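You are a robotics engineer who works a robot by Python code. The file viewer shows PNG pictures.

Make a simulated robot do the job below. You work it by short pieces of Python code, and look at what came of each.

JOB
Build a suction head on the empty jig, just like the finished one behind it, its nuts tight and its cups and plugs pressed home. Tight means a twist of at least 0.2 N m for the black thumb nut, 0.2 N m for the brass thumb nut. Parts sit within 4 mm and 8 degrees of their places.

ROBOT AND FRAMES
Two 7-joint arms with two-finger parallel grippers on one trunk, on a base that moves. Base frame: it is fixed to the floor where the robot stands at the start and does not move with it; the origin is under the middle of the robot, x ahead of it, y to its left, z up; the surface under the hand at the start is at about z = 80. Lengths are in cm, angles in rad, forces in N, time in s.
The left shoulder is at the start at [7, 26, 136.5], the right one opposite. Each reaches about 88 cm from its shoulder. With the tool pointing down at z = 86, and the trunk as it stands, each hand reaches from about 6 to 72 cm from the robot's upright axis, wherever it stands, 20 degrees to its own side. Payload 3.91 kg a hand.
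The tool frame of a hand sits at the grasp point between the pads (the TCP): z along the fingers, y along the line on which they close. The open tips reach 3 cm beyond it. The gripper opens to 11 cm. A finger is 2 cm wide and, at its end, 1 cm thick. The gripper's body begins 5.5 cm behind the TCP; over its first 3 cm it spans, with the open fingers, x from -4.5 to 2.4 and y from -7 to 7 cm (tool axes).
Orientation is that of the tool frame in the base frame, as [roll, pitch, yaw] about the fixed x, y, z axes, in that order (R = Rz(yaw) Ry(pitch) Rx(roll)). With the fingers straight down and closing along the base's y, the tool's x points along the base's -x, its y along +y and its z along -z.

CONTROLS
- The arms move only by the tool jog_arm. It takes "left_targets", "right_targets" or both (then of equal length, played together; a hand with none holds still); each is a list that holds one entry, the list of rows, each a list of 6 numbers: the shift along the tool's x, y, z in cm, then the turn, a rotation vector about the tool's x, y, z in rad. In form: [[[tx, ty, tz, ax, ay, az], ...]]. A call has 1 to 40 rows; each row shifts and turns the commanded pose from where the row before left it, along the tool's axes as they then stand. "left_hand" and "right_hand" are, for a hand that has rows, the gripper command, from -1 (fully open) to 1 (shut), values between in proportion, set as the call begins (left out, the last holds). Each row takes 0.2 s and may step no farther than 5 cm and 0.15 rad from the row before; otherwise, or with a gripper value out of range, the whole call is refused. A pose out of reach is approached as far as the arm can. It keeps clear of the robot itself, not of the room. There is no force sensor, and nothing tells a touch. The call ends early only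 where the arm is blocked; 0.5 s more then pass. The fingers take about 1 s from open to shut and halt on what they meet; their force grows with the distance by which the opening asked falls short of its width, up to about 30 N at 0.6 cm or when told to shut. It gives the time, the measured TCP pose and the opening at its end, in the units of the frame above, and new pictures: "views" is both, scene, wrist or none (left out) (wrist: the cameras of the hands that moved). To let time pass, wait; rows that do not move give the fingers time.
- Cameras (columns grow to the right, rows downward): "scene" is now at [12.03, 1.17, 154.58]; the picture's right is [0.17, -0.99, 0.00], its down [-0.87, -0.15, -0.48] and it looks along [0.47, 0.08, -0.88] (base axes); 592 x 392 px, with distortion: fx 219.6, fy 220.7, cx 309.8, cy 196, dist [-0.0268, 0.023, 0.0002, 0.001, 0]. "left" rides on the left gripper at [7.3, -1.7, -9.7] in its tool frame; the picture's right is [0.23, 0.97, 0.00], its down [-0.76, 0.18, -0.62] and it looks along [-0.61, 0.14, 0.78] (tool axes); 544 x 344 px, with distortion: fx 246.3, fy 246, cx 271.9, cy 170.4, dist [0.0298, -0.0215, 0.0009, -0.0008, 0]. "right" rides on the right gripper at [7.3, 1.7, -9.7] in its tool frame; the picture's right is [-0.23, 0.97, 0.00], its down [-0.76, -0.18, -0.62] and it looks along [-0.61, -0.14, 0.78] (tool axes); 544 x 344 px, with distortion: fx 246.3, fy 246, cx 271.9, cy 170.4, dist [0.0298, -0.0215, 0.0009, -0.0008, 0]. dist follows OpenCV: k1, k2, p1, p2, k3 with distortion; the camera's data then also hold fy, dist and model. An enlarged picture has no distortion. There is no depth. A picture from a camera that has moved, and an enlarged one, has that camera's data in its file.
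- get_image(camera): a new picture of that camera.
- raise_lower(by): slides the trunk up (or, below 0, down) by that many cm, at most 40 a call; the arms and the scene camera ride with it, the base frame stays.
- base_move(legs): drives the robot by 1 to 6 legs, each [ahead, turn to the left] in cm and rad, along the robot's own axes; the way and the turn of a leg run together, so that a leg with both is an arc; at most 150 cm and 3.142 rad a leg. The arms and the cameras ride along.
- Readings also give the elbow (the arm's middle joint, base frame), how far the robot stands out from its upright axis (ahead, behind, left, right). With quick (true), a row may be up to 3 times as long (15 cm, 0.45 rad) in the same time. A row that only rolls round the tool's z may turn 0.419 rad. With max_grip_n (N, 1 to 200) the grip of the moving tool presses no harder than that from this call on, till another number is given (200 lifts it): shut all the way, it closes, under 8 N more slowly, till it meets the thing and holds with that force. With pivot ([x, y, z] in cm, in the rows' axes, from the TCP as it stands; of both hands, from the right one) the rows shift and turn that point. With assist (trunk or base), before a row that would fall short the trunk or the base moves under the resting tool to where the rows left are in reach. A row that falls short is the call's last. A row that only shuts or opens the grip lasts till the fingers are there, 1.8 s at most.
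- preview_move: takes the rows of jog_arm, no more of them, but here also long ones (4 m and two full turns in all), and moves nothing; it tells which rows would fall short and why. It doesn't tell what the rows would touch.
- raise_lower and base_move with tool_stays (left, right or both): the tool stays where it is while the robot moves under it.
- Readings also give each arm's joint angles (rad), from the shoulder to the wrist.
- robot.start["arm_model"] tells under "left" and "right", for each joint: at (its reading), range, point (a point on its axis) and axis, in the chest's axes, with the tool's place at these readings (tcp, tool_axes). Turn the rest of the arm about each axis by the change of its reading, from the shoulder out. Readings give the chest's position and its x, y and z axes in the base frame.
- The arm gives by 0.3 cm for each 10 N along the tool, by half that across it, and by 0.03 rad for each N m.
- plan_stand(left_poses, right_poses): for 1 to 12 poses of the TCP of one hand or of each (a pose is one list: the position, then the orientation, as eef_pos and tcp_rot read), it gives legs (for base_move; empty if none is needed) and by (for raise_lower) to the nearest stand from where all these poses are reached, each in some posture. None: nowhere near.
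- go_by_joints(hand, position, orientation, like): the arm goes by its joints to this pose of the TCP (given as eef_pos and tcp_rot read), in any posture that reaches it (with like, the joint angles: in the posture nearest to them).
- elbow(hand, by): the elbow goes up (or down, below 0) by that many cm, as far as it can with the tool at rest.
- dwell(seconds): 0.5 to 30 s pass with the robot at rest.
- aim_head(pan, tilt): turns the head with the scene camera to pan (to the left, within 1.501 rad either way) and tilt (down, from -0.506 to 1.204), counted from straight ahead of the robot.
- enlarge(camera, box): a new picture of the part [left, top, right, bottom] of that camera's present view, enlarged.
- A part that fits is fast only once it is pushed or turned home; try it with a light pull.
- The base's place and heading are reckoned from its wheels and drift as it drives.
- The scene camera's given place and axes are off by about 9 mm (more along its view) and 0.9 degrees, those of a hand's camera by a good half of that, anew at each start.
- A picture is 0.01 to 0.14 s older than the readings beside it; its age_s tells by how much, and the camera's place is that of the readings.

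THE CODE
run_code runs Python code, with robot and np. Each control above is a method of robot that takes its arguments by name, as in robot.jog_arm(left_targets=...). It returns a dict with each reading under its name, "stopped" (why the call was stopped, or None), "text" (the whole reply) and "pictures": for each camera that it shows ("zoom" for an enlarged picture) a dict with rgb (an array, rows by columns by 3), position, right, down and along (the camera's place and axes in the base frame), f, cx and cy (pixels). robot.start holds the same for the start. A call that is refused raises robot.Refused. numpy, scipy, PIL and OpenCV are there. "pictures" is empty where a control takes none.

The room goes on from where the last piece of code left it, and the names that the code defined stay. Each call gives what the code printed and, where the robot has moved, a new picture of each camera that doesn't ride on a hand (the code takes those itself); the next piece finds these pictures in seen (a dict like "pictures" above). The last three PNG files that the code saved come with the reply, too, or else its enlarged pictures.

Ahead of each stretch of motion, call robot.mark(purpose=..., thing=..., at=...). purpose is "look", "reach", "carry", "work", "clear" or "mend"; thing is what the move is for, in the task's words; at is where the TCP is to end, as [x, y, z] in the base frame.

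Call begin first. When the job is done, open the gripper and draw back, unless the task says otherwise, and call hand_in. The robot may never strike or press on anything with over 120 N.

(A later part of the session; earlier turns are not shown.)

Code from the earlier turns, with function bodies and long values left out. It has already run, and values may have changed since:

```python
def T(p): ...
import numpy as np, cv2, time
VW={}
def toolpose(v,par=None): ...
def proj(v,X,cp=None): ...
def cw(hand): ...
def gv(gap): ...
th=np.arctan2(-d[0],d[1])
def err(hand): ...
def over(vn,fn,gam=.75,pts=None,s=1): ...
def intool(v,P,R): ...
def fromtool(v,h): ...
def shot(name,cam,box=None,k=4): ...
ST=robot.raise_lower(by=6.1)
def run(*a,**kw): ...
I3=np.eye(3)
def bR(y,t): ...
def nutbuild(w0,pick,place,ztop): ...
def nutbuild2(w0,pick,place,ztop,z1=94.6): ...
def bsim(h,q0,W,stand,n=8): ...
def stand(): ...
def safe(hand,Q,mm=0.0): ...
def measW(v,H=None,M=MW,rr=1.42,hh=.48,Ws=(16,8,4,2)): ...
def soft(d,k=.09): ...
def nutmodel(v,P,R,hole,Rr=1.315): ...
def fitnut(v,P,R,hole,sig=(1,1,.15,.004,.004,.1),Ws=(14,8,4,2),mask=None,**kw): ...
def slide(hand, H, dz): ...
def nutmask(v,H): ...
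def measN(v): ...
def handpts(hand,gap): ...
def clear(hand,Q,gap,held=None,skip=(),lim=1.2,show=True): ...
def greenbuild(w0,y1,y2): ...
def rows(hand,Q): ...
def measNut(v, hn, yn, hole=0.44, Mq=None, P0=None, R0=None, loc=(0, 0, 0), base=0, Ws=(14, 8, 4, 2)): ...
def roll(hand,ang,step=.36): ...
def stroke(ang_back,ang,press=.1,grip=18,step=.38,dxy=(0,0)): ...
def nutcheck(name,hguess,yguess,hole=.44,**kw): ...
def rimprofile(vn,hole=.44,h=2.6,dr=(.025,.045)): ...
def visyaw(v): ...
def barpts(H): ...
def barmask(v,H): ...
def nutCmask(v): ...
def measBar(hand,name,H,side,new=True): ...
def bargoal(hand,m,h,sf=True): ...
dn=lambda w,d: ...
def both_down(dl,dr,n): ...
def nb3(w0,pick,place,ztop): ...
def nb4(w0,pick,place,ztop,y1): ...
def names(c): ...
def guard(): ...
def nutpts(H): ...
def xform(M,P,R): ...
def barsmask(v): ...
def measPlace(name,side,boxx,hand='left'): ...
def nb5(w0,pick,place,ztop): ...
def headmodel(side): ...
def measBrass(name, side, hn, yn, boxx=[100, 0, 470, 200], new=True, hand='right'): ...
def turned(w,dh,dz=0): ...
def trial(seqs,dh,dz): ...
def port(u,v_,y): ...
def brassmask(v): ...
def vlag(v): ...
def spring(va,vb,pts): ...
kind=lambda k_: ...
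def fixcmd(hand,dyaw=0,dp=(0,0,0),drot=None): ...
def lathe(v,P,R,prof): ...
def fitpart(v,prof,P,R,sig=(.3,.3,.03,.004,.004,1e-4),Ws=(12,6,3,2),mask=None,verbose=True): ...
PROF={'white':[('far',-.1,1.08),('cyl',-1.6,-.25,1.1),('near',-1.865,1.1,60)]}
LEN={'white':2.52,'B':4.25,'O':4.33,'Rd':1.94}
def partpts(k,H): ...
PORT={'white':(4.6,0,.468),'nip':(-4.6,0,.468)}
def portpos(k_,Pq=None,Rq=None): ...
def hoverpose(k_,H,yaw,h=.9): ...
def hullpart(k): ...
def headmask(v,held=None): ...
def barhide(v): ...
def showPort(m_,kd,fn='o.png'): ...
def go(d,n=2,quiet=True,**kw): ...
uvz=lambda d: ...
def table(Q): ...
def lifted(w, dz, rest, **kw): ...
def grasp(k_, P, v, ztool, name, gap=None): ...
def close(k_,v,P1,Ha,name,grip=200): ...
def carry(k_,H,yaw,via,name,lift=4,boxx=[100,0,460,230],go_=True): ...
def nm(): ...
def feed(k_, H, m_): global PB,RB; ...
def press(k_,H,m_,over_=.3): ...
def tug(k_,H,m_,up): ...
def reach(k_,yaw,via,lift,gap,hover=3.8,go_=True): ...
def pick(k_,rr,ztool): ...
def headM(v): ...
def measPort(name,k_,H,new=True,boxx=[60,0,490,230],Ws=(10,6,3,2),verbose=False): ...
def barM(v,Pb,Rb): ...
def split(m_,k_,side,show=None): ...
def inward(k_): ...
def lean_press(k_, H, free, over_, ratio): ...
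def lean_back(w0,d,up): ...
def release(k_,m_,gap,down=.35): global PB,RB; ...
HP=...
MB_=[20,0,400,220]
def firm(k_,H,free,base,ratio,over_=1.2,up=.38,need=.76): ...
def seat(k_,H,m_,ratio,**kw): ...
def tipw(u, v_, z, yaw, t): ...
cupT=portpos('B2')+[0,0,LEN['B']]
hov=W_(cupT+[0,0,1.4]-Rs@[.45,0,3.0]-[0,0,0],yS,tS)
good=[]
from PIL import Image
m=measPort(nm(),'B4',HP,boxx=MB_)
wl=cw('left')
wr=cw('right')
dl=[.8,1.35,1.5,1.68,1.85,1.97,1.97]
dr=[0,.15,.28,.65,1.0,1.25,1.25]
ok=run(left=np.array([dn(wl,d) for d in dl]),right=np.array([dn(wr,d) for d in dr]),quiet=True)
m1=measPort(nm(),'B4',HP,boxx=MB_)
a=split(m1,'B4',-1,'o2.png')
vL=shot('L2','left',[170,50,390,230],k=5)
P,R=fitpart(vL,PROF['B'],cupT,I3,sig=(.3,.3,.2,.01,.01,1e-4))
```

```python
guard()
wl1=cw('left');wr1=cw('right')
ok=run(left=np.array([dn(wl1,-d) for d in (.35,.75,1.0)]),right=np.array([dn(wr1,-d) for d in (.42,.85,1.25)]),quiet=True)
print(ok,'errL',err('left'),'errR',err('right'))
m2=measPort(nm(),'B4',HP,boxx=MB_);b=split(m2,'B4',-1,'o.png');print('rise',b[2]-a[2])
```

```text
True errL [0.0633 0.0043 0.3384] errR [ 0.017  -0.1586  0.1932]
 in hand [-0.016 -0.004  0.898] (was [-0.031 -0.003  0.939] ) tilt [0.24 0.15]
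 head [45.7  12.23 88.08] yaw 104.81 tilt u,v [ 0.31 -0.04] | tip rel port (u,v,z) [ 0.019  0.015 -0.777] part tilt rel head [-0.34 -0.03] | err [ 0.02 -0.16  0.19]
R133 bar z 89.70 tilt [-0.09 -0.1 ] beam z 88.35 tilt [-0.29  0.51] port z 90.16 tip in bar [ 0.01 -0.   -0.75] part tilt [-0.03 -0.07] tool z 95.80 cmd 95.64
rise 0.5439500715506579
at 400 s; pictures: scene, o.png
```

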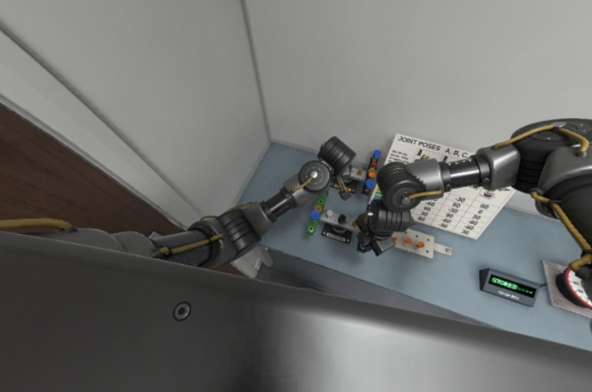

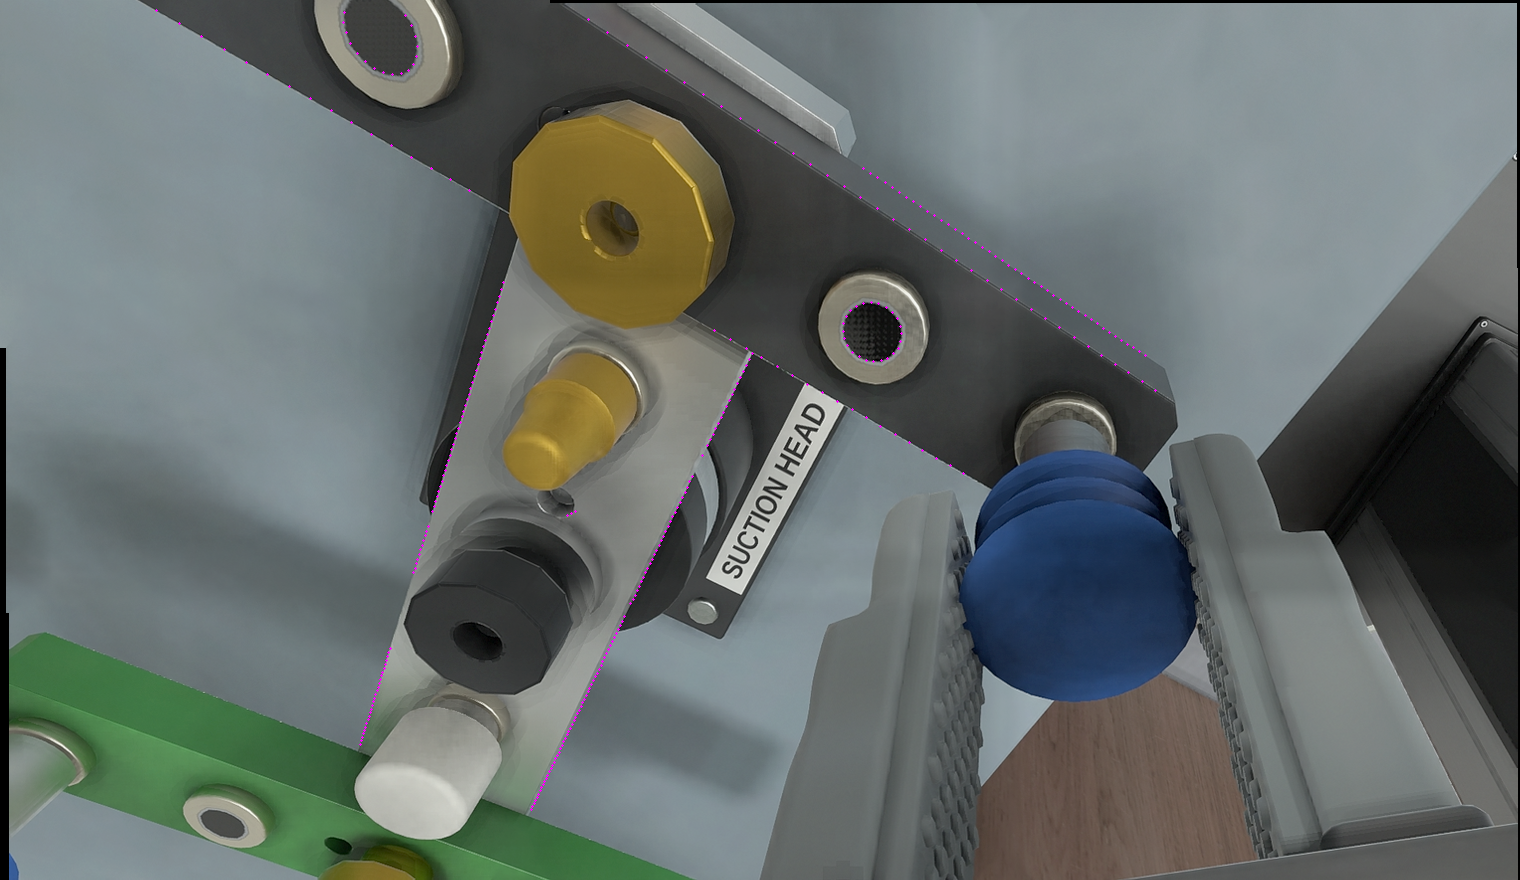

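```python
guard()
wl=cw('left');wr=cw('right')
robot.mark(purpose='work',thing='blue cup (press home)',at=list(wr[:3]-[0,0,.5]))
dl=[.3,.55,.8,1.05,1.25,1.25];dr=[.25,.45,.9,1.4,1.8,1.8]
ok=run(left=np.array([dn(wl,d) for d in dl]),right=np.array([dn(wr,d) for d in dr]),quiet=True)
print(ok,'errL',err('left'),'errR',err('right'))
m1=measPort(nm(),'B4',HP,boxx=MB_);a=split(m1,'B4',-1,'o2.png')
```

```text
True errL [-0.0067 -0.0757  1.0884] errR [-0.243  -0.3086  1.1732]
 in hand [-0.013 -0.001  0.893] (was [-0.031 -0.003  0.939] ) tilt [0.38 0.41]
 head [45.7  12.16 88.14] yaw 104.41 tilt u,v [-0.46 -0.89] | tip rel port (u,v,z) [ 0.004  0.028 -1.369] part tilt rel head [-0.26  0.17] | err [-0.24 -0.31  1.17]
R134 bar z 89.61 tilt [-1.04 -0.95] beam z 88.23 tilt [-0.44  1.17] port z 89.95 tip in bar [-0.01 -0.   -1.3 ] part tilt [-0.72 -0.72] tool z 95.04 cmd 93.84
at 402 s; pictures: scene, o2.png
```

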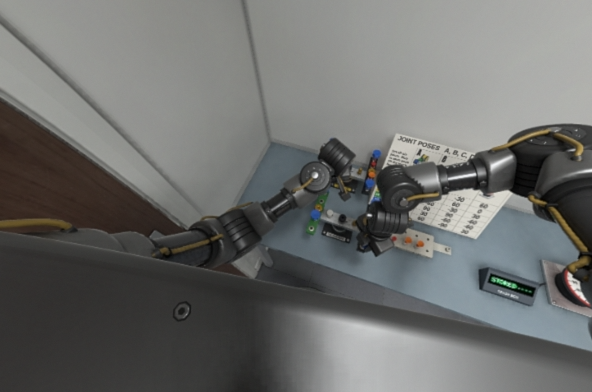

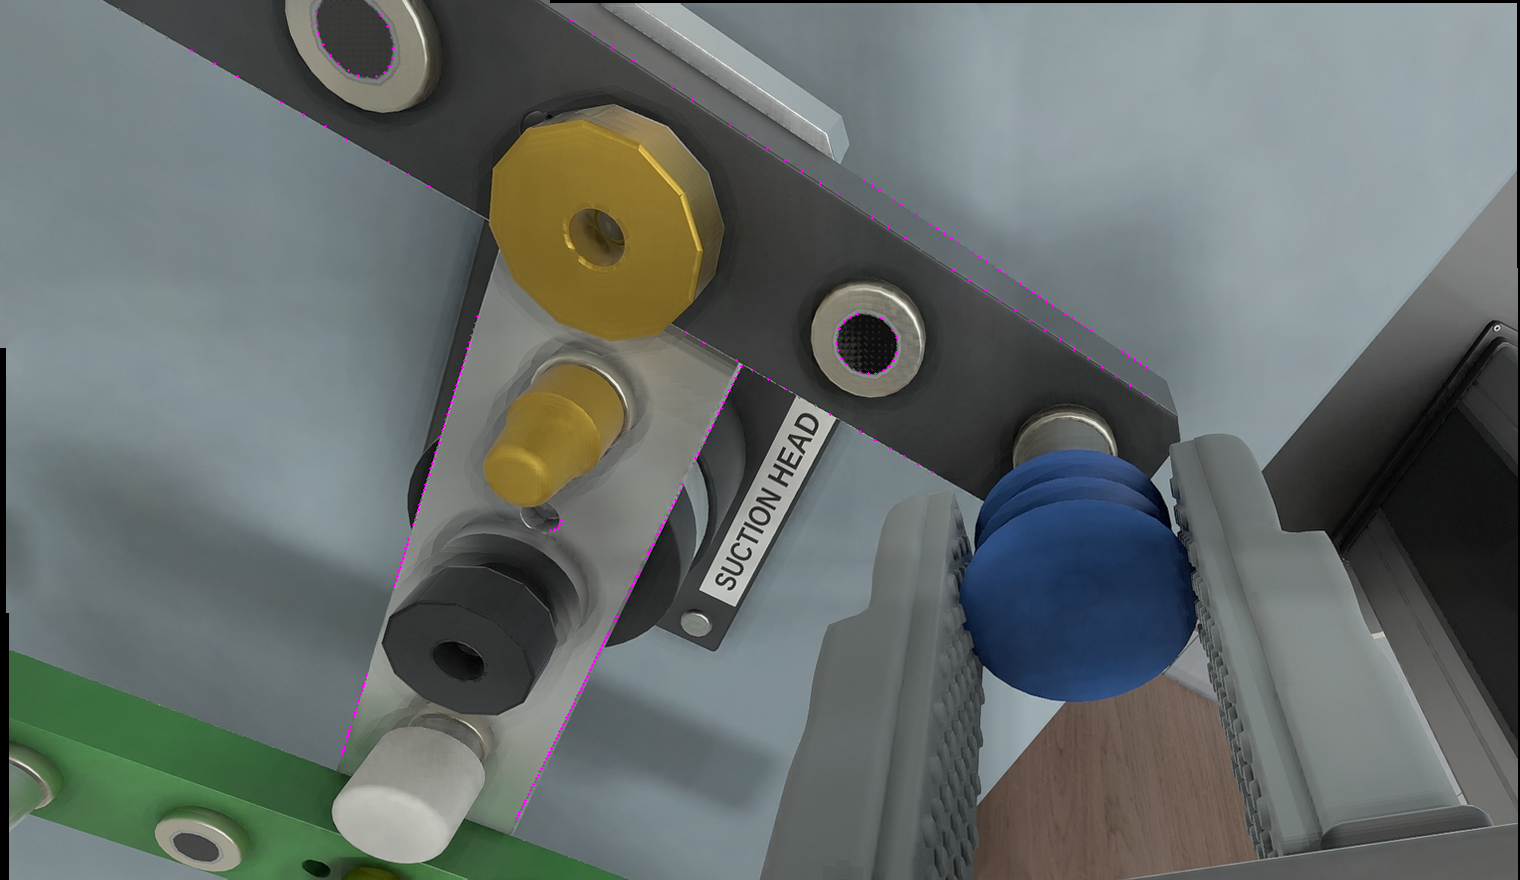

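```python
guard()
wl1=cw('left');wr1=cw('right')
ok=run(left=np.array([dn(wl1,-d) for d in (.45,.9,1.3)]),right=np.array([dn(wr1,-d) for d in (.6,1.2,1.68)]),quiet=True)
print(ok,'errL',err('left'),'errR',err('right'))
m2=measPort(nm(),'B4',HP,boxx=MB_);b=split(m2,'B4',-1,'o.png');print('rise',b[2]-a[2])
```

```text
True errL [0.1733 0.0143 0.3084] errR [-0.133  -0.1786  0.0932]
 in hand [-0.013 -0.003  0.893] (was [-0.031 -0.003  0.939] ) tilt [0.16 0.33]
 head [45.66 12.21 88.16] yaw 104.66 tilt u,v [ 0.25 -0.2 ] | tip rel port (u,v,z) [ 0.009  0.033 -1.013] part tilt rel head [-0.52 -0.05] | err [-0.13 -0.18  0.09]
R135 bar z 89.75 tilt [-0.21 -0.25] beam z 88.27 tilt [0.2  1.83] port z 90.19 tip in bar [-0.    0.01 -0.98] part tilt [-0.27 -0.25] tool z 95.60 cmd 95.52
rise 0.32217713265502246
at 403 s; pictures: scene, o.png
```

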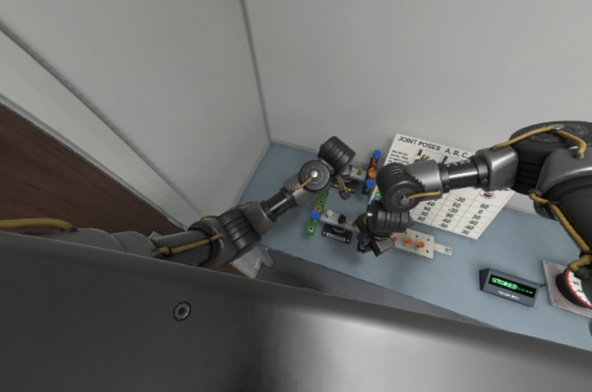

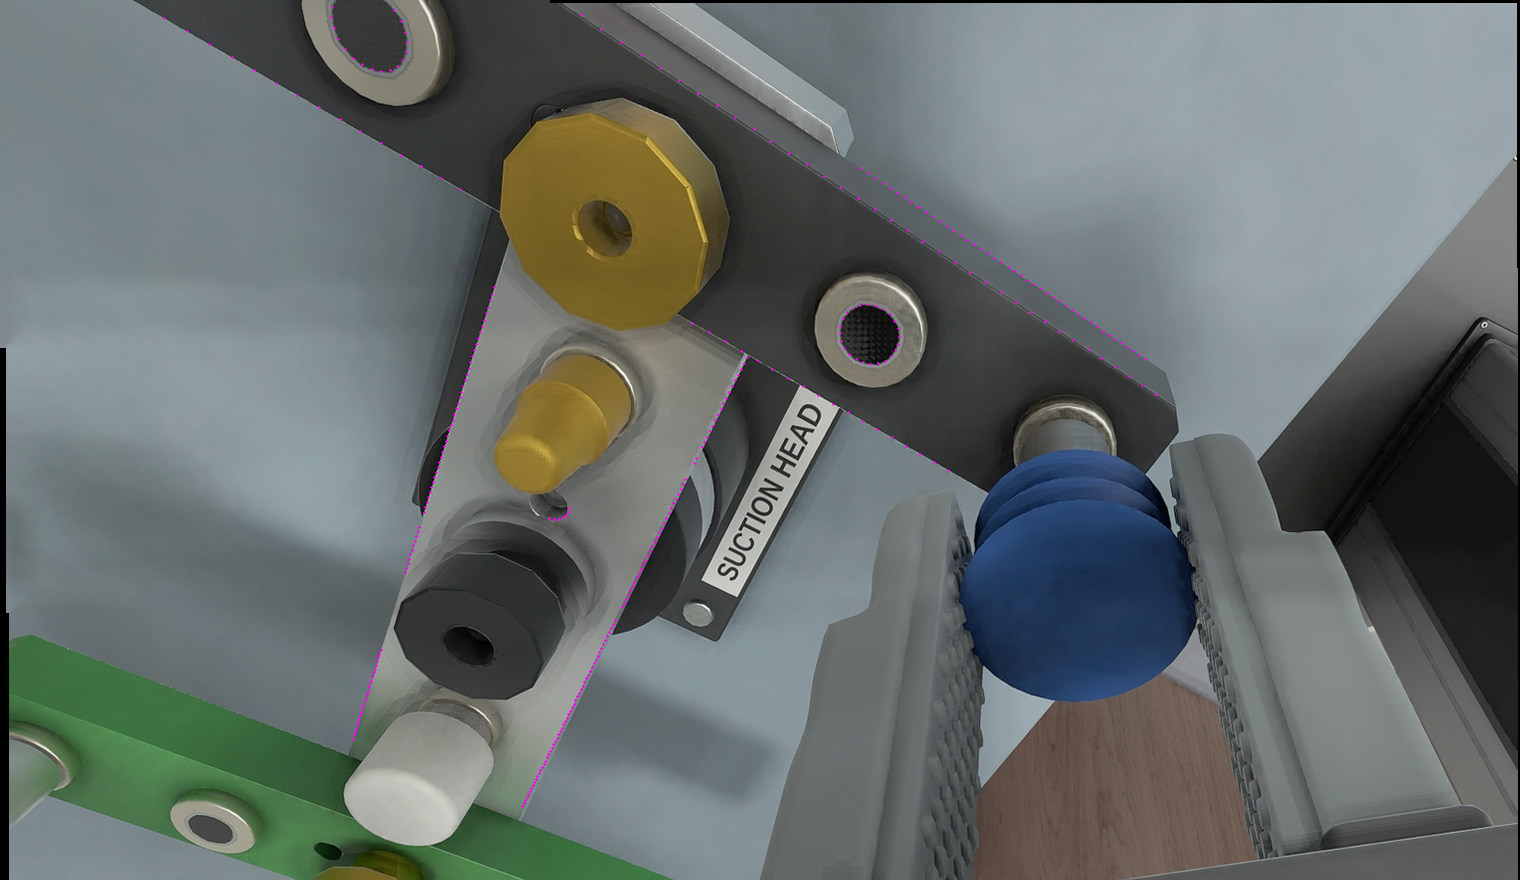

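```python
guard()
ks=[k for k in VW if k[0]=='R' and k[1:].isdigit() and int(k[1:])>=60]
print(VW['R135'].keys())
for k in ks:
    v=VW[k];p,Rt=toolpose(v);print(k,T(p).round(2),'yaw %.1f'%(np.degrees(np.arctan2(-Rt[1,0],-Rt[0,0])-th)),{kk:(np.round(v[kk],2) if not isinstance(v[kk],dict) else '') for kk in v if kk in('t','gap','cmd')})
```

```text
and', 'P', 'R', 'gap', 'cmd', 'P2', 'sm'])
R60 [ 0.1   8.86 93.77] yaw 13.9 {'gap': np.float64(2.52), 'cmd': array([42.98, 20.57, 94.  ,  0.5 ,  0.  ])}
R61 [ 0.09  8.82 93.68] yaw -181.0 {'gap': np.float64(2.35), 'cmd': array([42.98, 20.57, 93.95,  3.38,  0.  ])}
R62 [ 0.15  8.89 93.7 ] yaw 159.0 {'gap': np.float64(2.35), 'cmd': array([42.98, 20.57, 93.95,  3.03,  0.  ])}
R63 [ 0.09  8.8  93.73] yaw 139.4 {'gap': np.float64(2.35), 'cmd': array([42.98, 20.57, 93.95,  2.68,  0.  ])}
R64 [ 0.1   8.86 93.73] yaw 119.4 {'gap': np.float64(2.35), 'cmd': array([42.98, 20.57, 93.95,  2.33,  0.  ])}
R65 [ 0.27  8.82 93.74] yaw 99.3 {'gap': np.float64(2.35), 'cmd': array([42.98, 20.57, 93.95,  1.98,  0.  ])}
R66 [ 0.27  8.84 93.71] yaw 79.7 {'gap': np.float64(2.35), 'cmd': array([42.98, 20.57, 93.95,  1.63,  0.  ])}
R67 [ 0.27  8.84 93.71] yaw 79.7 {'gap': np.float64(2.35), 'cmd': array([42.98, 20.57, 93.95,  1.63,  0.  ])}
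R68 [ 0.06  8.88 93.73] yaw 79.0 {'gap': np.float64(3.84), 'cmd': array([42.98, 20.57, 93.95,  1.63,  0.  ])}
R69 [ 0.06  8.88 93.73] yaw 79.0 {'gap': np.float64(3.84), 'cmd': array([42.98, 20.57, 93.95,  1.63,  0.  ])}
R70 [  6.82 -32.94  89.26] yaw 120.6 {'gap': np.float64(3.84), 'cmd': array([ 60.11, -18.01,  89.55,   2.36,   0.  ])}
R71 [  6.48 -32.68  85.28] yaw 120.6 {'gap': np.float64(3.55), 'cmd': array([ 60.57, -17.67,  85.52,   2.37,   0.  ])}
R72 [  6.33 -32.63  85.24] yaw 120.5 {'gap': np.float64(2.05), 'cmd': array([ 60.54, -17.75,  85.52,   2.37,   0.  ])}
R73 [  6.29 -32.97  87.67] yaw 120.5 {'gap': np.float64(2.05), 'cmd': array([ 60.54, -17.75,  87.92,   2.37,   0.  ])}
R74 [-0.09  4.67 94.53] yaw 115.0 {'gap': np.float64(2.05), 'cmd': array([44.52, 16.87, 94.58,  2.28,  0.  ])}
R75 [ 0.06  4.56 93.92] yaw 115.1 {'gap': np.float64(2.05), 'cmd': array([44.51, 16.89, 93.86,  2.28,  0.  ])}
R76 [-0.14  4.88 93.53] yaw 115.1 {'gap': np.float64(2.05), 'cmd': array([44.46, 16.98, 93.21,  2.28,  0.  ])}
R77 [ 0.15  4.78 93.32] yaw 115.2 {'gap': np.float64(2.05), 'cmd': array([44.64, 16.92, 93.27,  2.28,  0.  ])}
R78 [ 0.07  4.81 92.77] yaw 115.1 {'gap': np.float64(2.05), 'cmd': array([44.64, 16.92, 92.72,  2.28,  0.  ])}
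R79 [ 0.17  4.8  92.48] yaw 115.1 {'gap': np.float64(2.05), 'cmd': array([44.64, 16.92, 92.37,  2.28,  0.  ])}
R80 [ 0.16  4.8  92.49] yaw 115.1 {'gap': np.float64(2.05), 'cmd': array([44.64, 16.92, 92.07,  2.28,  0.  ])}
R81 [ 0.09  4.91 92.45] yaw 115.1 {'gap': np.float64(2.05), 'cmd': array([44.64, 16.92, 91.77,  2.28,  0.  ])}
R82 [ 0.04  4.74 92.47] yaw 115.1 {'gap': np.float64(2.05), 'cmd': array([44.64, 16.92, 92.72,  2.28,  0.  ])}
R83 [  1.99 -32.75  87.62] yaw 118.4 {'gap': np.float64(3.23), 'cmd': array([ 56.08, -18.94,  87.6 ,   2.33,   0.  ])}
R85 [-0.47 -4.62 94.27] yaw 112.2 {'gap': np.float64(1.36), 'cmd': array([46.52,  7.77, 94.12,  2.22,  0.  ])}
R87 [-0.14 -4.52 93.4 ] yaw 112.1 {'gap': np.float64(1.36), 'cmd': array([46.75,  7.83, 93.45,  2.22,  0.  ])}
R88 [-0.18 -4.61 92.89] yaw 112.1 {'gap': np.float64(1.36), 'cmd': array([46.77,  7.81, 93.05,  2.22,  0.  ])}
R89 [-0.22 -4.63 92.02] yaw 112.1 {'gap': np.float64(1.36), 'cmd': array([46.77,  7.81, 91.94,  2.22,  0.  ])}
R90 [-0.17 -4.51 92.58] yaw 112.1 {'gap': np.float64(1.36), 'cmd': array([46.77,  7.81, 92.49,  2.22,  0.  ])}
R91 [-0.17 -4.58 91.9 ] yaw 112.1 {'gap': np.float64(1.36), 'cmd': array([46.77,  7.81, 91.69,  2.22,  0.  ])}
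R92 [-0.17 -4.58 91.89] yaw 112.1 {'gap': np.float64(1.36), 'cmd': array([46.77,  7.81, 91.49,  2.22,  0.  ])}
R93 [-0.13 -4.63 92.33] yaw 112.1 {'gap': np.float64(1.36), 'cmd': array([46.77,  7.81, 92.16,  2.22,  0.  ])}
R94 [-0.12 -4.61 91.9 ] yaw 112.2 {'gap': np.float64(1.36), 'cmd': array([46.77,  7.81, 91.2 ,  2.22,  0.  ])}
R95 [-0.13 -4.55 91.97] yaw 112.1 {'gap': np.float64(1.36), 'cmd': array([46.77,  7.81, 92.12,  2.22,  0.  ])}
R96 [  6.14 -16.08  89.34] yaw 125.1 {'gap': np.float64(4.07), 'cmd': array([56.08, -1.53, 89.35,  2.45,  0.  ])}
R97 [-3.3   8.87 97.55] yaw 130.2 {'gap': np.float64(2.9), 'cmd': array([40.21, 19.76, 97.53,  2.54,  0.  ])}
R98 [-3.39  8.65 96.77] yaw 130.1 {'gap': np.float64(2.9), 'cmd': array([40.24, 19.71, 96.74,  2.54,  0.  ])}
R99 [-3.41  8.64 96.27] yaw 130.2 {'gap': np.float64(2.9), 'cmd': array([40.29, 19.74, 96.18,  2.54,  0.  ])}
R100 [-3.34  8.76 95.26] yaw 130.3 {'gap': np.float64(2.9), 'cmd': array([40.29, 19.74, 94.83,  2.54,  0.  ])}
R101 [-3.45  8.98 95.15] yaw 130.3 {'gap': np.float64(2.9), 'cmd': array([40.29, 19.74, 94.47,  2.54,  0.  ])}
R102 [-3.28  8.59 95.44] yaw 130.3 {'gap': np.float64(2.9), 'cmd': array([40.29, 19.74, 95.49,  2.54,  0.  ])}
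R103 [-3.17  8.54 95.6 ] yaw 130.3 {'gap': np.float64(2.9), 'cmd': array([40.29, 19.74, 95.69,  2.54,  0.  ])}
R104 [  6.4  -20.37  89.42] yaw 125.4 {'gap': np.float64(4.09), 'cmd': array([57.2 , -5.58, 89.35,  2.45,  0.  ])}
R106 [ 7.18  8.7  97.69] yaw 127.9 {'gap': np.float64(2.88), 'cmd': array([50.48, 22.6 , 97.55,  2.5 ,  0.  ])}
R107 [ 7.28  8.75 96.89] yaw 127.9 {'gap': np.float64(2.88), 'cmd': array([50.5 , 22.64, 96.74,  2.5 ,  0.  ])}
R108 [ 7.16  8.79 96.36] yaw 127.9 {'gap': np.float64(2.88), 'cmd': array([50.47, 22.64, 96.15,  2.5 ,  0.  ])}
R109 [ 7.41  9.06 95.04] yaw 128.0 {'gap': np.float64(2.88), 'cmd': array([50.47, 22.64, 94.39,  2.5 ,  0.  ])}
R110 [ 7.32  8.84 95.75] yaw 127.8 {'gap': np.float64(2.88), 'cmd': array([50.47, 22.64, 95.64,  2.5 ,  0.  ])}
R111 [ 7.43  9.15 94.86] yaw 128.0 {'gap': np.float64(2.88), 'cmd': array([50.47, 22.64, 94.04,  2.5 ,  0.  ])}
R112 [ 7.47  8.75 95.85] yaw 127.9 {'gap': np.float64(2.88), 'cmd': array([50.47, 22.64, 95.69,  2.5 ,  0.  ])}
R113 [ 7.34  8.85 95.25] yaw 128.2 {'gap': np.float64(2.88), 'cmd': array([50.25, 22.16, 94.24,  2.5 ,  0.  ])}
R114 [ 7.31  8.67 95.41] yaw 127.9 {'gap': np.float64(2.88), 'cmd': array([50.47, 22.64, 95.66,  2.5 ,  0.  ])}
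R115 [  6.42 -24.65  89.35] yaw 125.2 {'gap': np.float64(4.1), 'cmd': array([58.31, -9.64, 89.35,  2.45,  0.  ])}
R117 [ 6.53 -8.71 97.45] yaw 135.0 {'gap': np.float64(2.88), 'cmd': array([54.62,  5.65, 97.45,  2.62,  0.  ])}
R118 [ 6.78 -8.85 96.75] yaw 135.0 {'gap': np.float64(2.88), 'cmd': array([54.75,  5.62, 96.66,  2.62,  0.  ])}
R119 [ 6.94 -8.89 96.19] yaw 134.9 {'gap': np.float64(2.88), 'cmd': array([54.75,  5.62, 96.11,  2.62,  0.  ])}
R120 [ 6.9  -8.74 95.14] yaw 134.9 {'gap': np.float64(2.88), 'cmd': array([54.26,  5.98, 94.27,  2.62,  0.  ])}
R121 [ 6.82 -8.74 95.59] yaw 135.0 {'gap': np.float64(2.88), 'cmd': array([54.75,  5.62, 95.65,  2.62,  0.  ])}
R122 [  6.28 -28.75  89.46] yaw 125.0 {'gap': np.float64(4.1), 'cmd': array([ 59.43, -13.69,  89.34,   2.45,   0.  ])}
R124 [-7.42 -8.96 97.57] yaw 134.8 {'gap': np.float64(2.87), 'cmd': array([40.85,  1.81, 97.49,  2.62,  0.  ])}
R125 [-7.35 -8.77 96.87] yaw 134.9 {'gap': np.float64(2.87), 'cmd': array([40.99,  2.03, 96.79,  2.62,  0.  ])}
R126 [-7.18 -8.74 96.29] yaw 135.3 {'gap': np.float64(2.87), 'cmd': array([41.02,  2.02, 96.17,  2.62,  0.  ])}
R127 [-7.32 -8.81 95.04] yaw 135.3 {'gap': np.float64(2.87), 'cmd': array([41.27,  2.56, 94.28,  2.62,  0.  ])}
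R128 [-7.24 -8.74 95.87] yaw 135.3 {'gap': np.float64(2.87), 'cmd': array([41.02,  2.02, 95.66,  2.62,  0.  ])}
R129 [-7.48 -8.91 94.92] yaw 135.6 {'gap': np.float64(2.93), 'cmd': array([41.36,  2.75, 94.01,  2.62,  0.  ])}
R130 [-7.25 -8.67 95.59] yaw 135.1 {'gap': np.float64(2.89), 'cmd': array([41.02,  2.02, 95.64,  2.62,  0.  ])}
R131 [-7.17 -8.75 95.63] yaw 134.9 {'gap': np.float64(2.89), 'cmd': array([41.02,  2.02, 95.64,  2.62,  0.  ])}
R132 [-7.36 -8.86 95.17] yaw 134.8 {'gap': np.float64(2.89), 'cmd': array([41.02,  2.02, 94.39,  2.62,  0.  ])}
R133 [-7.23 -8.83 95.8 ] yaw 134.9 {'gap': np.float64(2.89), 'cmd': array([41.02,  2.02, 95.64,  2.62,  0.  ])}
R134 [-7.42 -8.89 95.04] yaw 134.7 {'gap': np.float64(2.89), 'cmd': array([41.02,  2.02, 93.84,  2.62,  0.  ])}
R135 [-7.34 -8.82 95.6 ] yaw 135.0 {'gap': np.float64(2.89), 'cmd': array([41.02,  2.02, 95.52,  2.62,  0.  ])}
at 403 s; pictures: none, as the robot has not moved
```

```python
guard()
import io,contextlib
sets={'B1':[100,101,102,103],'B2':[109,110,111,112,113,114],'B3':[120,121],'B4':[127,128,129,130,131,132,133,134,135]}
for k_,ns in sets.items():
    print(k_)
    for n in ns:
        with contextlib.redirect_stdout(io.StringIO()):
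            mm=measPort('R%d'%n,k_,HP,new=False)
        print('   H',mm['H'][0].round(2),'d',mm['d'].round(2),end=' ');split(mm,k_,1 if PORT[k_][0]>0 else -1)
def crop(name,c,s=170,z=2):
    v=VW[name];px=proj(v,np.array([c]))[0];im=Image.fromarray(v['rgb']).crop((int(px[0]-s),int(px[1]-s),int(px[0]+s),int(px[1]+s)));return im.resize((int(2*s*z),int(2*s*z)),Image.LANCZOS)
rows=[]
for k_,ns in [('B1',[101,103]),('B2',[113,114]),('B3',[120,121]),('B4',[134,135])]:
    ims=[]
    for n in ns:
        v=VW['R%d'%n];P,R=fromtool(v,HP);ims.append(np.array(crop('R%d'%n,P+R@[0,0,-4.3],100,2)))
    rows.append(np.vstack(ims))
Image.fromarray(np.hstack(rows)).save('cmp.png')
```

```text
B1
   H [-0.19 -0.    0.97] d [ 0.01 -0.01 -1.37] R100 bar z 89.65 tilt [0.29 1.08] beam z 88.10 tilt [0. 0.] port z 90.13 tip in bar [ 0.01 -0.01 -1.33] part tilt [-0.11  0.76] tool z 95.26 cmd 94.83
   H [-0.19 -0.    0.97] d [-0.06  0.14 -1.49] R101 bar z 89.57 tilt [-0.04  1.8 ] beam z 88.10 tilt [0. 0.] port z 90.03 tip in bar [ 0.    0.   -1.35] part tilt [-0.55  1.47] tool z 95.15 cmd 94.47
   H [-0.19 -0.    0.96] d [ 0.03 -0.08 -1.19] R102 bar z 89.74 tilt [ 0.62 -0.13] beam z 88.10 tilt [0. 0.] port z 90.25 tip in bar [ 0.01 -0.02 -1.27] part tilt [ 0.34 -0.28] tool z 95.44 cmd 95.49
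   H [-0.18 -0.    0.96] d [ 0.08 -0.1  -1.03] R103 bar z 89.81 tilt [ 0.83 -0.58] beam z 88.10 tilt [0. 0.] port z 90.33 tip in bar [-0.01 -0.05 -1.19] part tilt [ 0.99 -0.64] tool z 95.60 cmd 95.69
B2
   H [ 0.1  -0.01  0.97] d [-0.04  0.08 -1.54] R109 bar z 89.61 tilt [-0.56  1.87] beam z 88.30 tilt [-0.45  1.35] port z 90.15 tip in bar [-0.01  0.09 -1.58] part tilt [0.42 1.38] tool z 95.04 cmd 94.39
   H [ 0.1  -0.    0.97] d [ 0.02 -0.04 -0.89] R110 bar z 89.79 tilt [0.05 0.22] beam z 88.29 tilt [-1.09  0.09] port z 90.25 tip in bar [-0.02 -0.02 -0.97] part tilt [0.62 0.29] tool z 95.75 cmd 95.64
   H [ 0.09 -0.01  0.94] d [-0.06  0.12 -1.7 ] R111 bar z 89.50 tilt [0.24 2.57] beam z 88.31 tilt [-0.08  1.73] port z 89.94 tip in bar [ 0.01  0.07 -1.52] part tilt [0.87 2.24] tool z 94.86 cmd 94.04
   H [ 0.1  -0.    0.96] d [ 0.02 -0.03 -0.73] R112 bar z 89.69 tilt [0.18 0.05] beam z 88.20 tilt [-1.2  -0.03] port z 90.13 tip in bar [ 0.   -0.03 -0.74] part tilt [ 0.94 -0.67] tool z 95.85 cmd 95.69
   H [ 0.09 -0.01  0.96] d [ 0.02  0.03 -1.37] R113 bar z 89.59 tilt [0.49 0.91] beam z 88.31 tilt [-0.81  0.57] port z 90.00 tip in bar [ 0.04 -0.01 -1.2 ] part tilt [0.12 0.37] tool z 95.25 cmd 94.24
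   H [ 0.1  -0.    0.96] d [ 0.05 -0.02 -1.21] R114 bar z 89.65 tilt [-1.07 -0.04] beam z 88.22 tilt [-1.14 -0.39] port z 90.25 tip in bar [ 0.03  0.   -1.3 ] part tilt [-0.06 -0.5 ] tool z 95.41 cmd 95.66
B3
   H [ 0.16 -0.    0.9 ] d [ 0.04  0.03 -1.34] R120 bar z 89.63 tilt [ 0.5  -0.58] beam z 88.14 tilt [ 0.12 -0.48] port z 90.03 tip in bar [-0.01  0.02 -1.28] part tilt [ 0.4  -0.39] tool z 95.14 cmd 94.27
   H [ 0.16 -0.01  0.9 ] d [ 0.02 -0.04 -1.16] R121 bar z 89.89 tilt [-0.61  0.6 ] beam z 88.16 tilt [-0.61  0.83] port z 90.43 tip in bar [-0.   -0.02 -1.24] part tilt [-0.48  0.74] tool z 95.59 cmd 95.65
B4
   H [-0.02  0.01  0.9 ] d [ 0.01  0.01 -1.36] R127 bar z 89.59 tilt [-0.99 -0.93] beam z 88.27 tilt [-0.77  0.01] port z 89.93 tip in bar [ 0.   -0.01 -1.3 ] part tilt [-0.34 -0.38] tool z 95.04 cmd 94.28
   H [-0.02 -0.    0.9 ] d [ 0.03  0.01 -0.79] R128 bar z 89.78 tilt [-0.13 -0.25] beam z 88.30 tilt [0.19 1.46] port z 90.23 tip in bar [ 0.02 -0.   -0.76] part tilt [ 0.03 -0.11] tool z 95.87 cmd 95.66
   H [-0.02  0.01  0.86] d [-0.03 -0.02 -1.33] R129 bar z 89.54 tilt [-1.46 -1.29] beam z 88.22 tilt [-0.87 -0.01] port z 89.83 tip in bar [-0.04 -0.04 -1.26] part tilt [-0.83 -0.68] tool z 94.92 cmd 94.01
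   H [-0.02 -0.    0.9 ] d [ 0.01  0.01 -0.82] R130 bar z 89.64 tilt [-0.72  0.13] beam z 87.99 tilt [0.11 2.18] port z 90.02 tip in bar [-0.01  0.01 -0.83] part tilt [0.11 0.13] tool z 95.59 cmd 95.64
   H [-0.02 -0.    0.9 ] d [ 0.02  0.03 -0.94] R131 bar z 89.69 tilt [-0.17 -0.19] beam z 88.21 tilt [0.14 2.01] port z 90.14 tip in bar [ 0.    0.02 -0.91] part tilt [-0.23 -0.12] tool z 95.63 cmd 95.64
   H [-0.01 -0.    0.9 ] d [-0.02  0.   -1.35] R132 bar z 89.67 tilt [-0.56 -0.61] beam z 88.24 tilt [-0.17  1.4 ] port z 90.06 tip in bar [-0.03 -0.02 -1.29] part tilt [-0.05 -0.11] tool z 95.17 cmd 94.39
   H [-0.02 -0.    0.9 ] d [ 0.02  0.01 -0.78] R133 bar z 89.70 tilt [-0.09 -0.1 ] beam z 88.35 tilt [-0.29  0.51] port z 90.16 tip in bar [ 0.01 -0.   -0.75] part tilt [-0.03 -0.07] tool z 95.80 cmd 95.64
   H [-0.01 -0.    0.89] d [ 0.    0.03 -1.37] R134 bar z 89.61 tilt [-1.04 -0.95] beam z 88.23 tilt [-0.44  1.17] port z 89.95 tip in bar [-0.01 -0.   -1.3 ] part tilt [-0.72 -0.72] tool z 95.04 cmd 93.84
   H [-0.01 -0.    0.89] d [ 0.01  0.03 -1.01] R135 bar z 89.75 tilt [-0.21 -0.25] beam z 88.27 tilt [0.2  1.83] port z 90.19 tip in bar [-0.    0.01 -0.98] part tilt [-0.27 -0.25] tool z 95.60 cmd 95.52
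at 403 s; pictures: cmp.png
```

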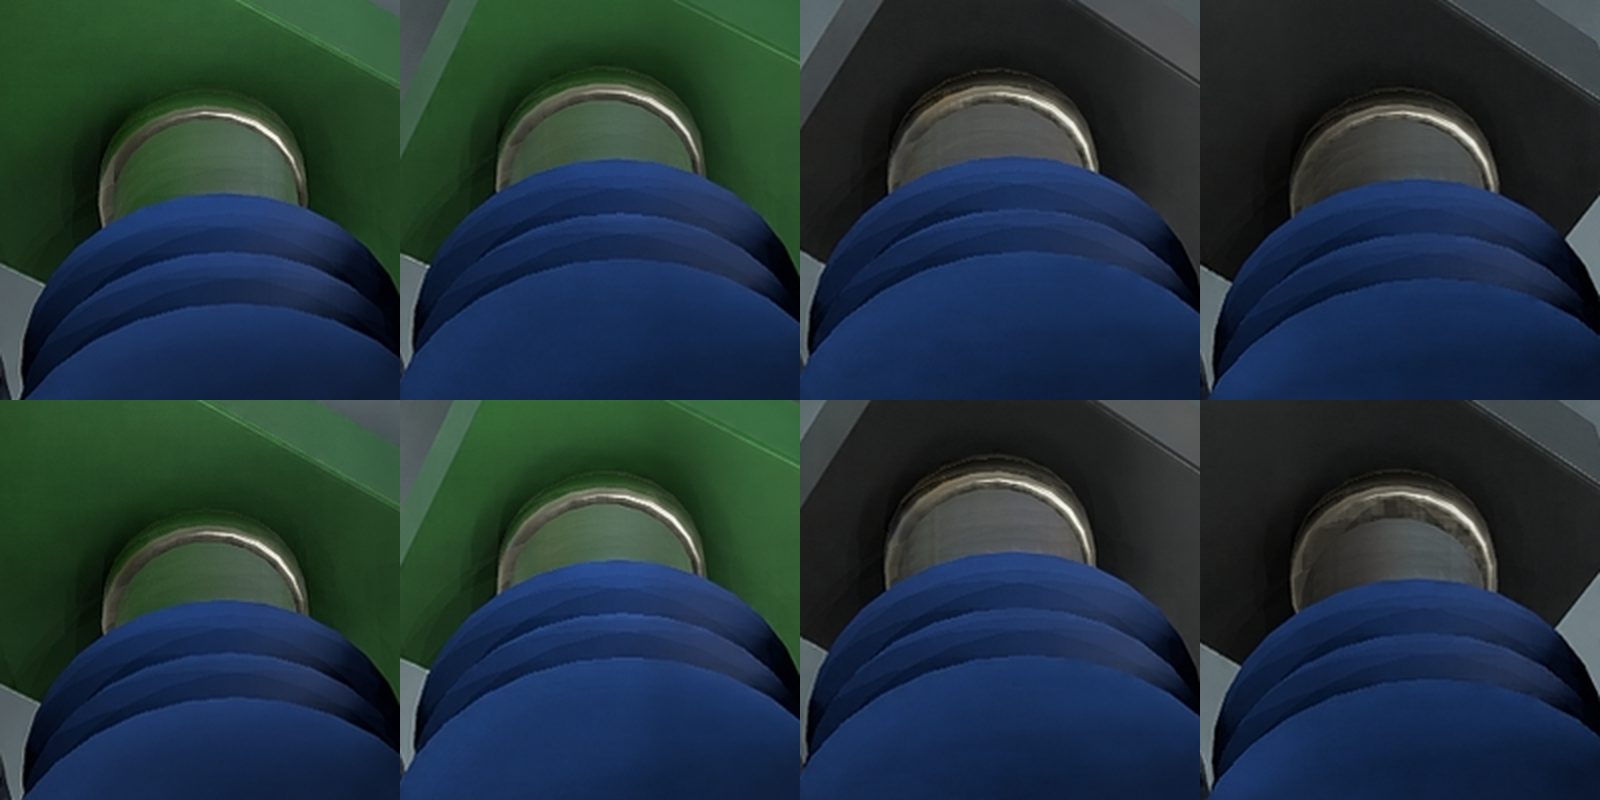

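```python
guard()
wl=cw('left');wr=cw('right')
robot.mark(purpose='work',thing='blue cup (press home)',at=list(wr[:3]-[0,0,.4]))
dl=[.3,.6,1.0,1.4,1.72,1.72];dr=[.2,.45,1.05,1.65,2.13,2.13]
ok=run(left=np.array([dn(wl,d) for d in dl]),right=np.array([dn(wr,d) for d in dr]),quiet=True)
print(ok,ST['stopped'],'errL',err('left'),'errR',err('right'))
m1=measPort(nm(),'B4',HP,boxx=MB_);a=split(m1,'B4',-1,'o2.png')
```

```text
restored rows
True None errL [-0.0067 -0.2757  1.5684] errR [-0.403  -0.2086  1.5332]
 in hand [-0.005  0.004  0.866] (was [-0.031 -0.003  0.939] ) tilt [0.4  1.15]
 head [45.59 12.26 88.19] yaw 104.31 tilt u,v [-0.8  -1.13] | tip rel port (u,v,z) [-0.015  0.02  -1.356] part tilt rel head [-0.26  0.25] | err [-0.4  -0.21  1.53]
R136 bar z 89.61 tilt [-1.4  -1.17] beam z 88.28 tilt [-0.51  0.63] port z 89.90 tip in bar [-0.03 -0.01 -1.27] part tilt [-1.06 -0.88] tool z 94.99 cmd 93.39
at 405 s; pictures: scene, o2.png
```

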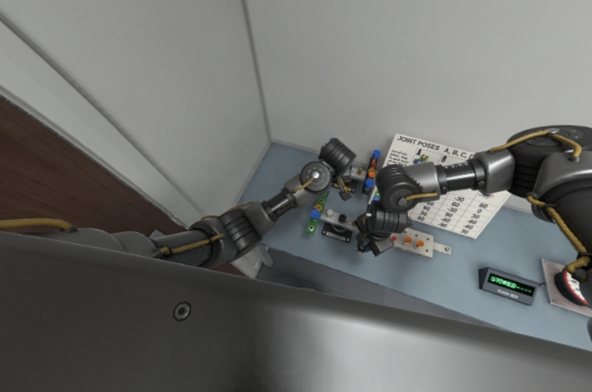

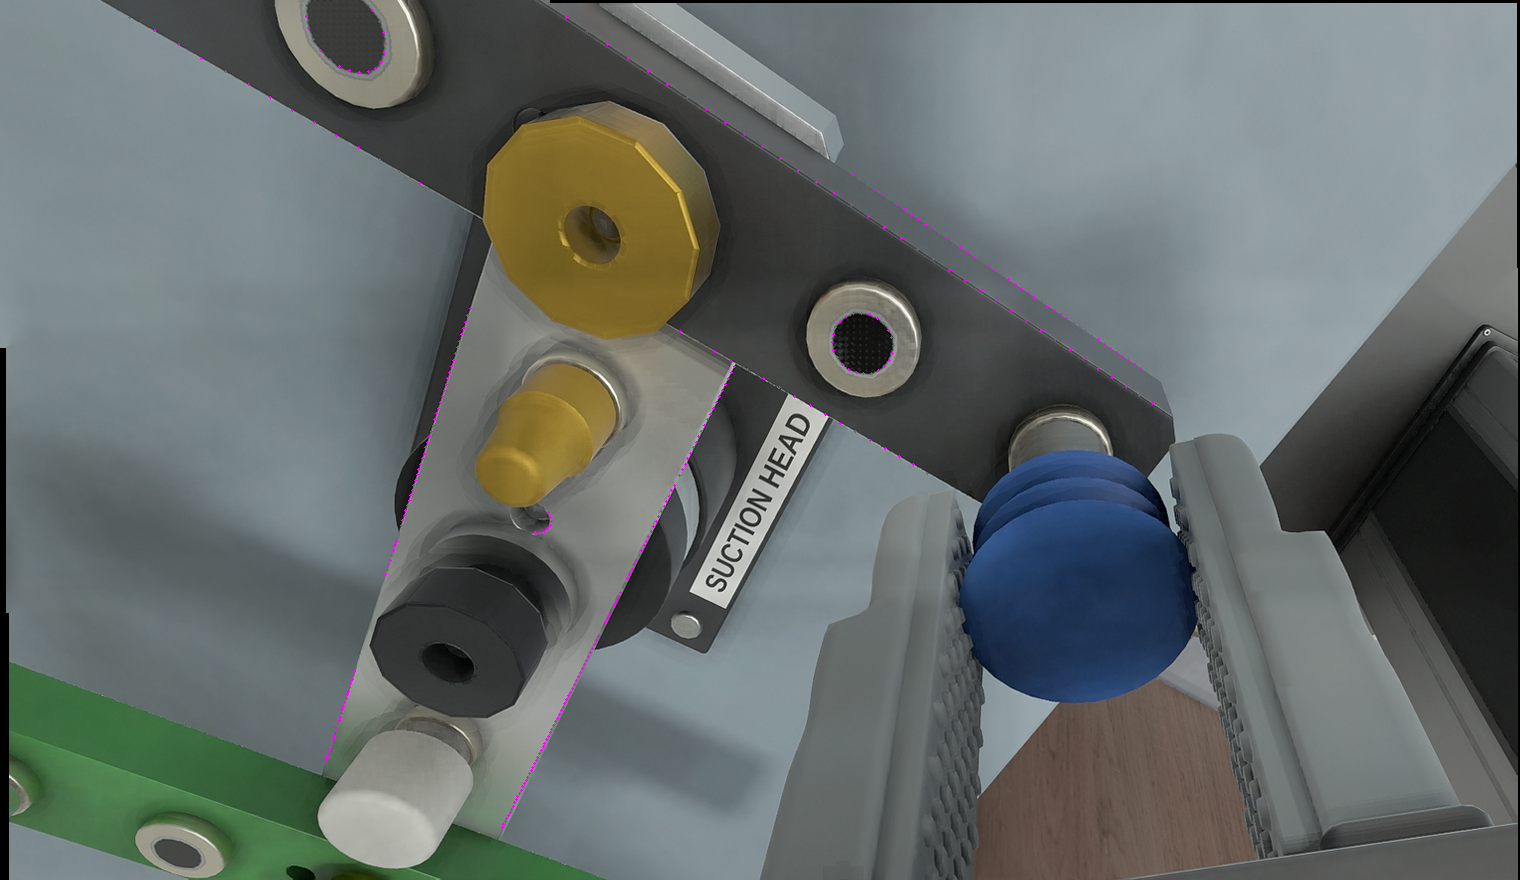

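```python
guard()
wl1=cw('left');wr1=cw('right')
ok=run(left=np.array([dn(wl1,-d) for d in (.6,1.2,1.72)]),right=np.array([dn(wr1,-d) for d in (.7,1.4,1.92)]),quiet=True)
print(ok,'errL',err('left'),'errR',err('right'))
m2=measPort(nm(),'B4',HP,boxx=MB_);b=split(m2,'B4',-1);print('rise',b[2]-a[2])
def necks(ms,fn='cmp.png'):
    Image.fromarray(np.hstack([np.array(crop(x['v']['name'],x['P']+x['R']@[0,0,-LEN[KD[0]]],90,2.5)) for x in ms])).save(fn)
KD=['B'];necks([m1,m2])
```

```text
True errL [0.0033 0.0643 0.2284] errR [-0.023  -0.1386 -0.1168]
 in hand [-0.004 -0.005  0.862] (was [-0.031 -0.003  0.939] ) tilt [0.21 1.11]
 head [45.75 12.23 88.05] yaw 104.46 tilt u,v [ 0.41 -0.11] | tip rel port (u,v,z) [-0.008  0.026 -1.343] part tilt rel head [-0.29  0.04] | err [-0.02 -0.14 -0.12]
R137 bar z 89.63 tilt [-0.13 -0.19] beam z 88.26 tilt [0.21 0.4 ] port z 90.08 tip in bar [-0.02 -0.01 -1.27] part tilt [ 0.12 -0.06] tool z 95.17 cmd 95.31
rise 0.0048929686378622606
at 406 s; pictures: scene, cmp.png
```

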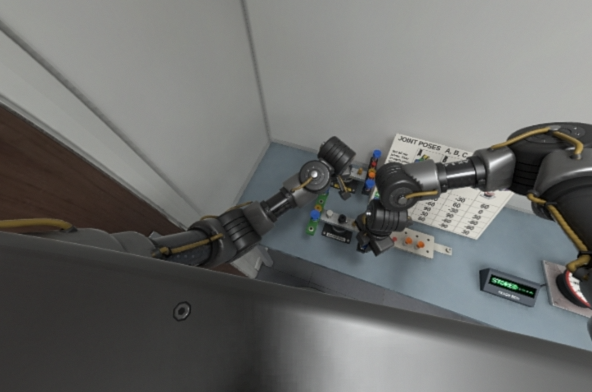

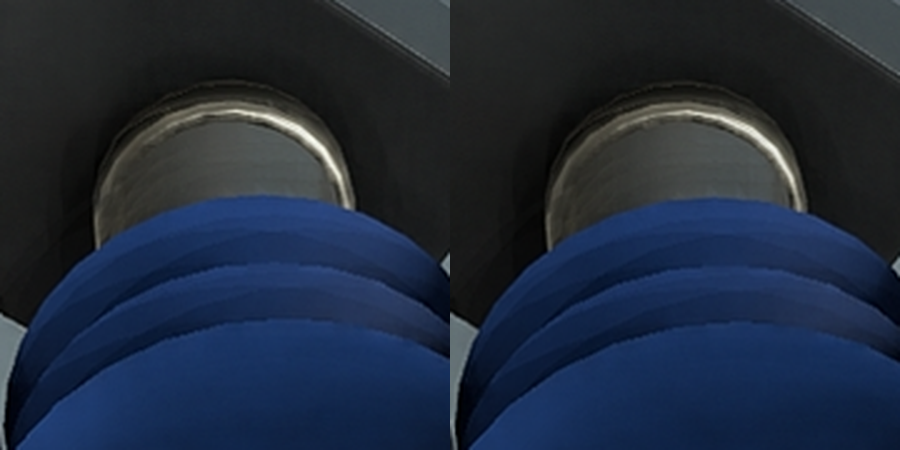

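```python
guard()
go([0,0,.25],n=2)
m3=measPort(nm(),'B4',HP,boxx=MB_);c_=split(m3,'B4',-1);print('rise',c_[2]-a[2]);necks([m1,m2,m3])
```

```text
in hand [-0.004 -0.005  0.875] (was [-0.031 -0.003  0.939] ) tilt [0.11 0.52]
 head [45.66 12.35 88.21] yaw 104.41 tilt u,v [0.61 0.19] | tip rel port (u,v,z) [-0.009  0.012 -1.307] part tilt rel head [-0.22  0.08] | err [-0.07  0.1  -0.13]
R138 bar z 89.86 tilt [0.22 0.12] beam z 88.44 tilt [0.21 0.7 ] port z 90.35 tip in bar [-0.02 -0.01 -1.28] part tilt [0.39 0.28] tool z 95.45 cmd 95.56
rise -0.005062152746889481
at 407 s; pictures: scene, cmp.png
```

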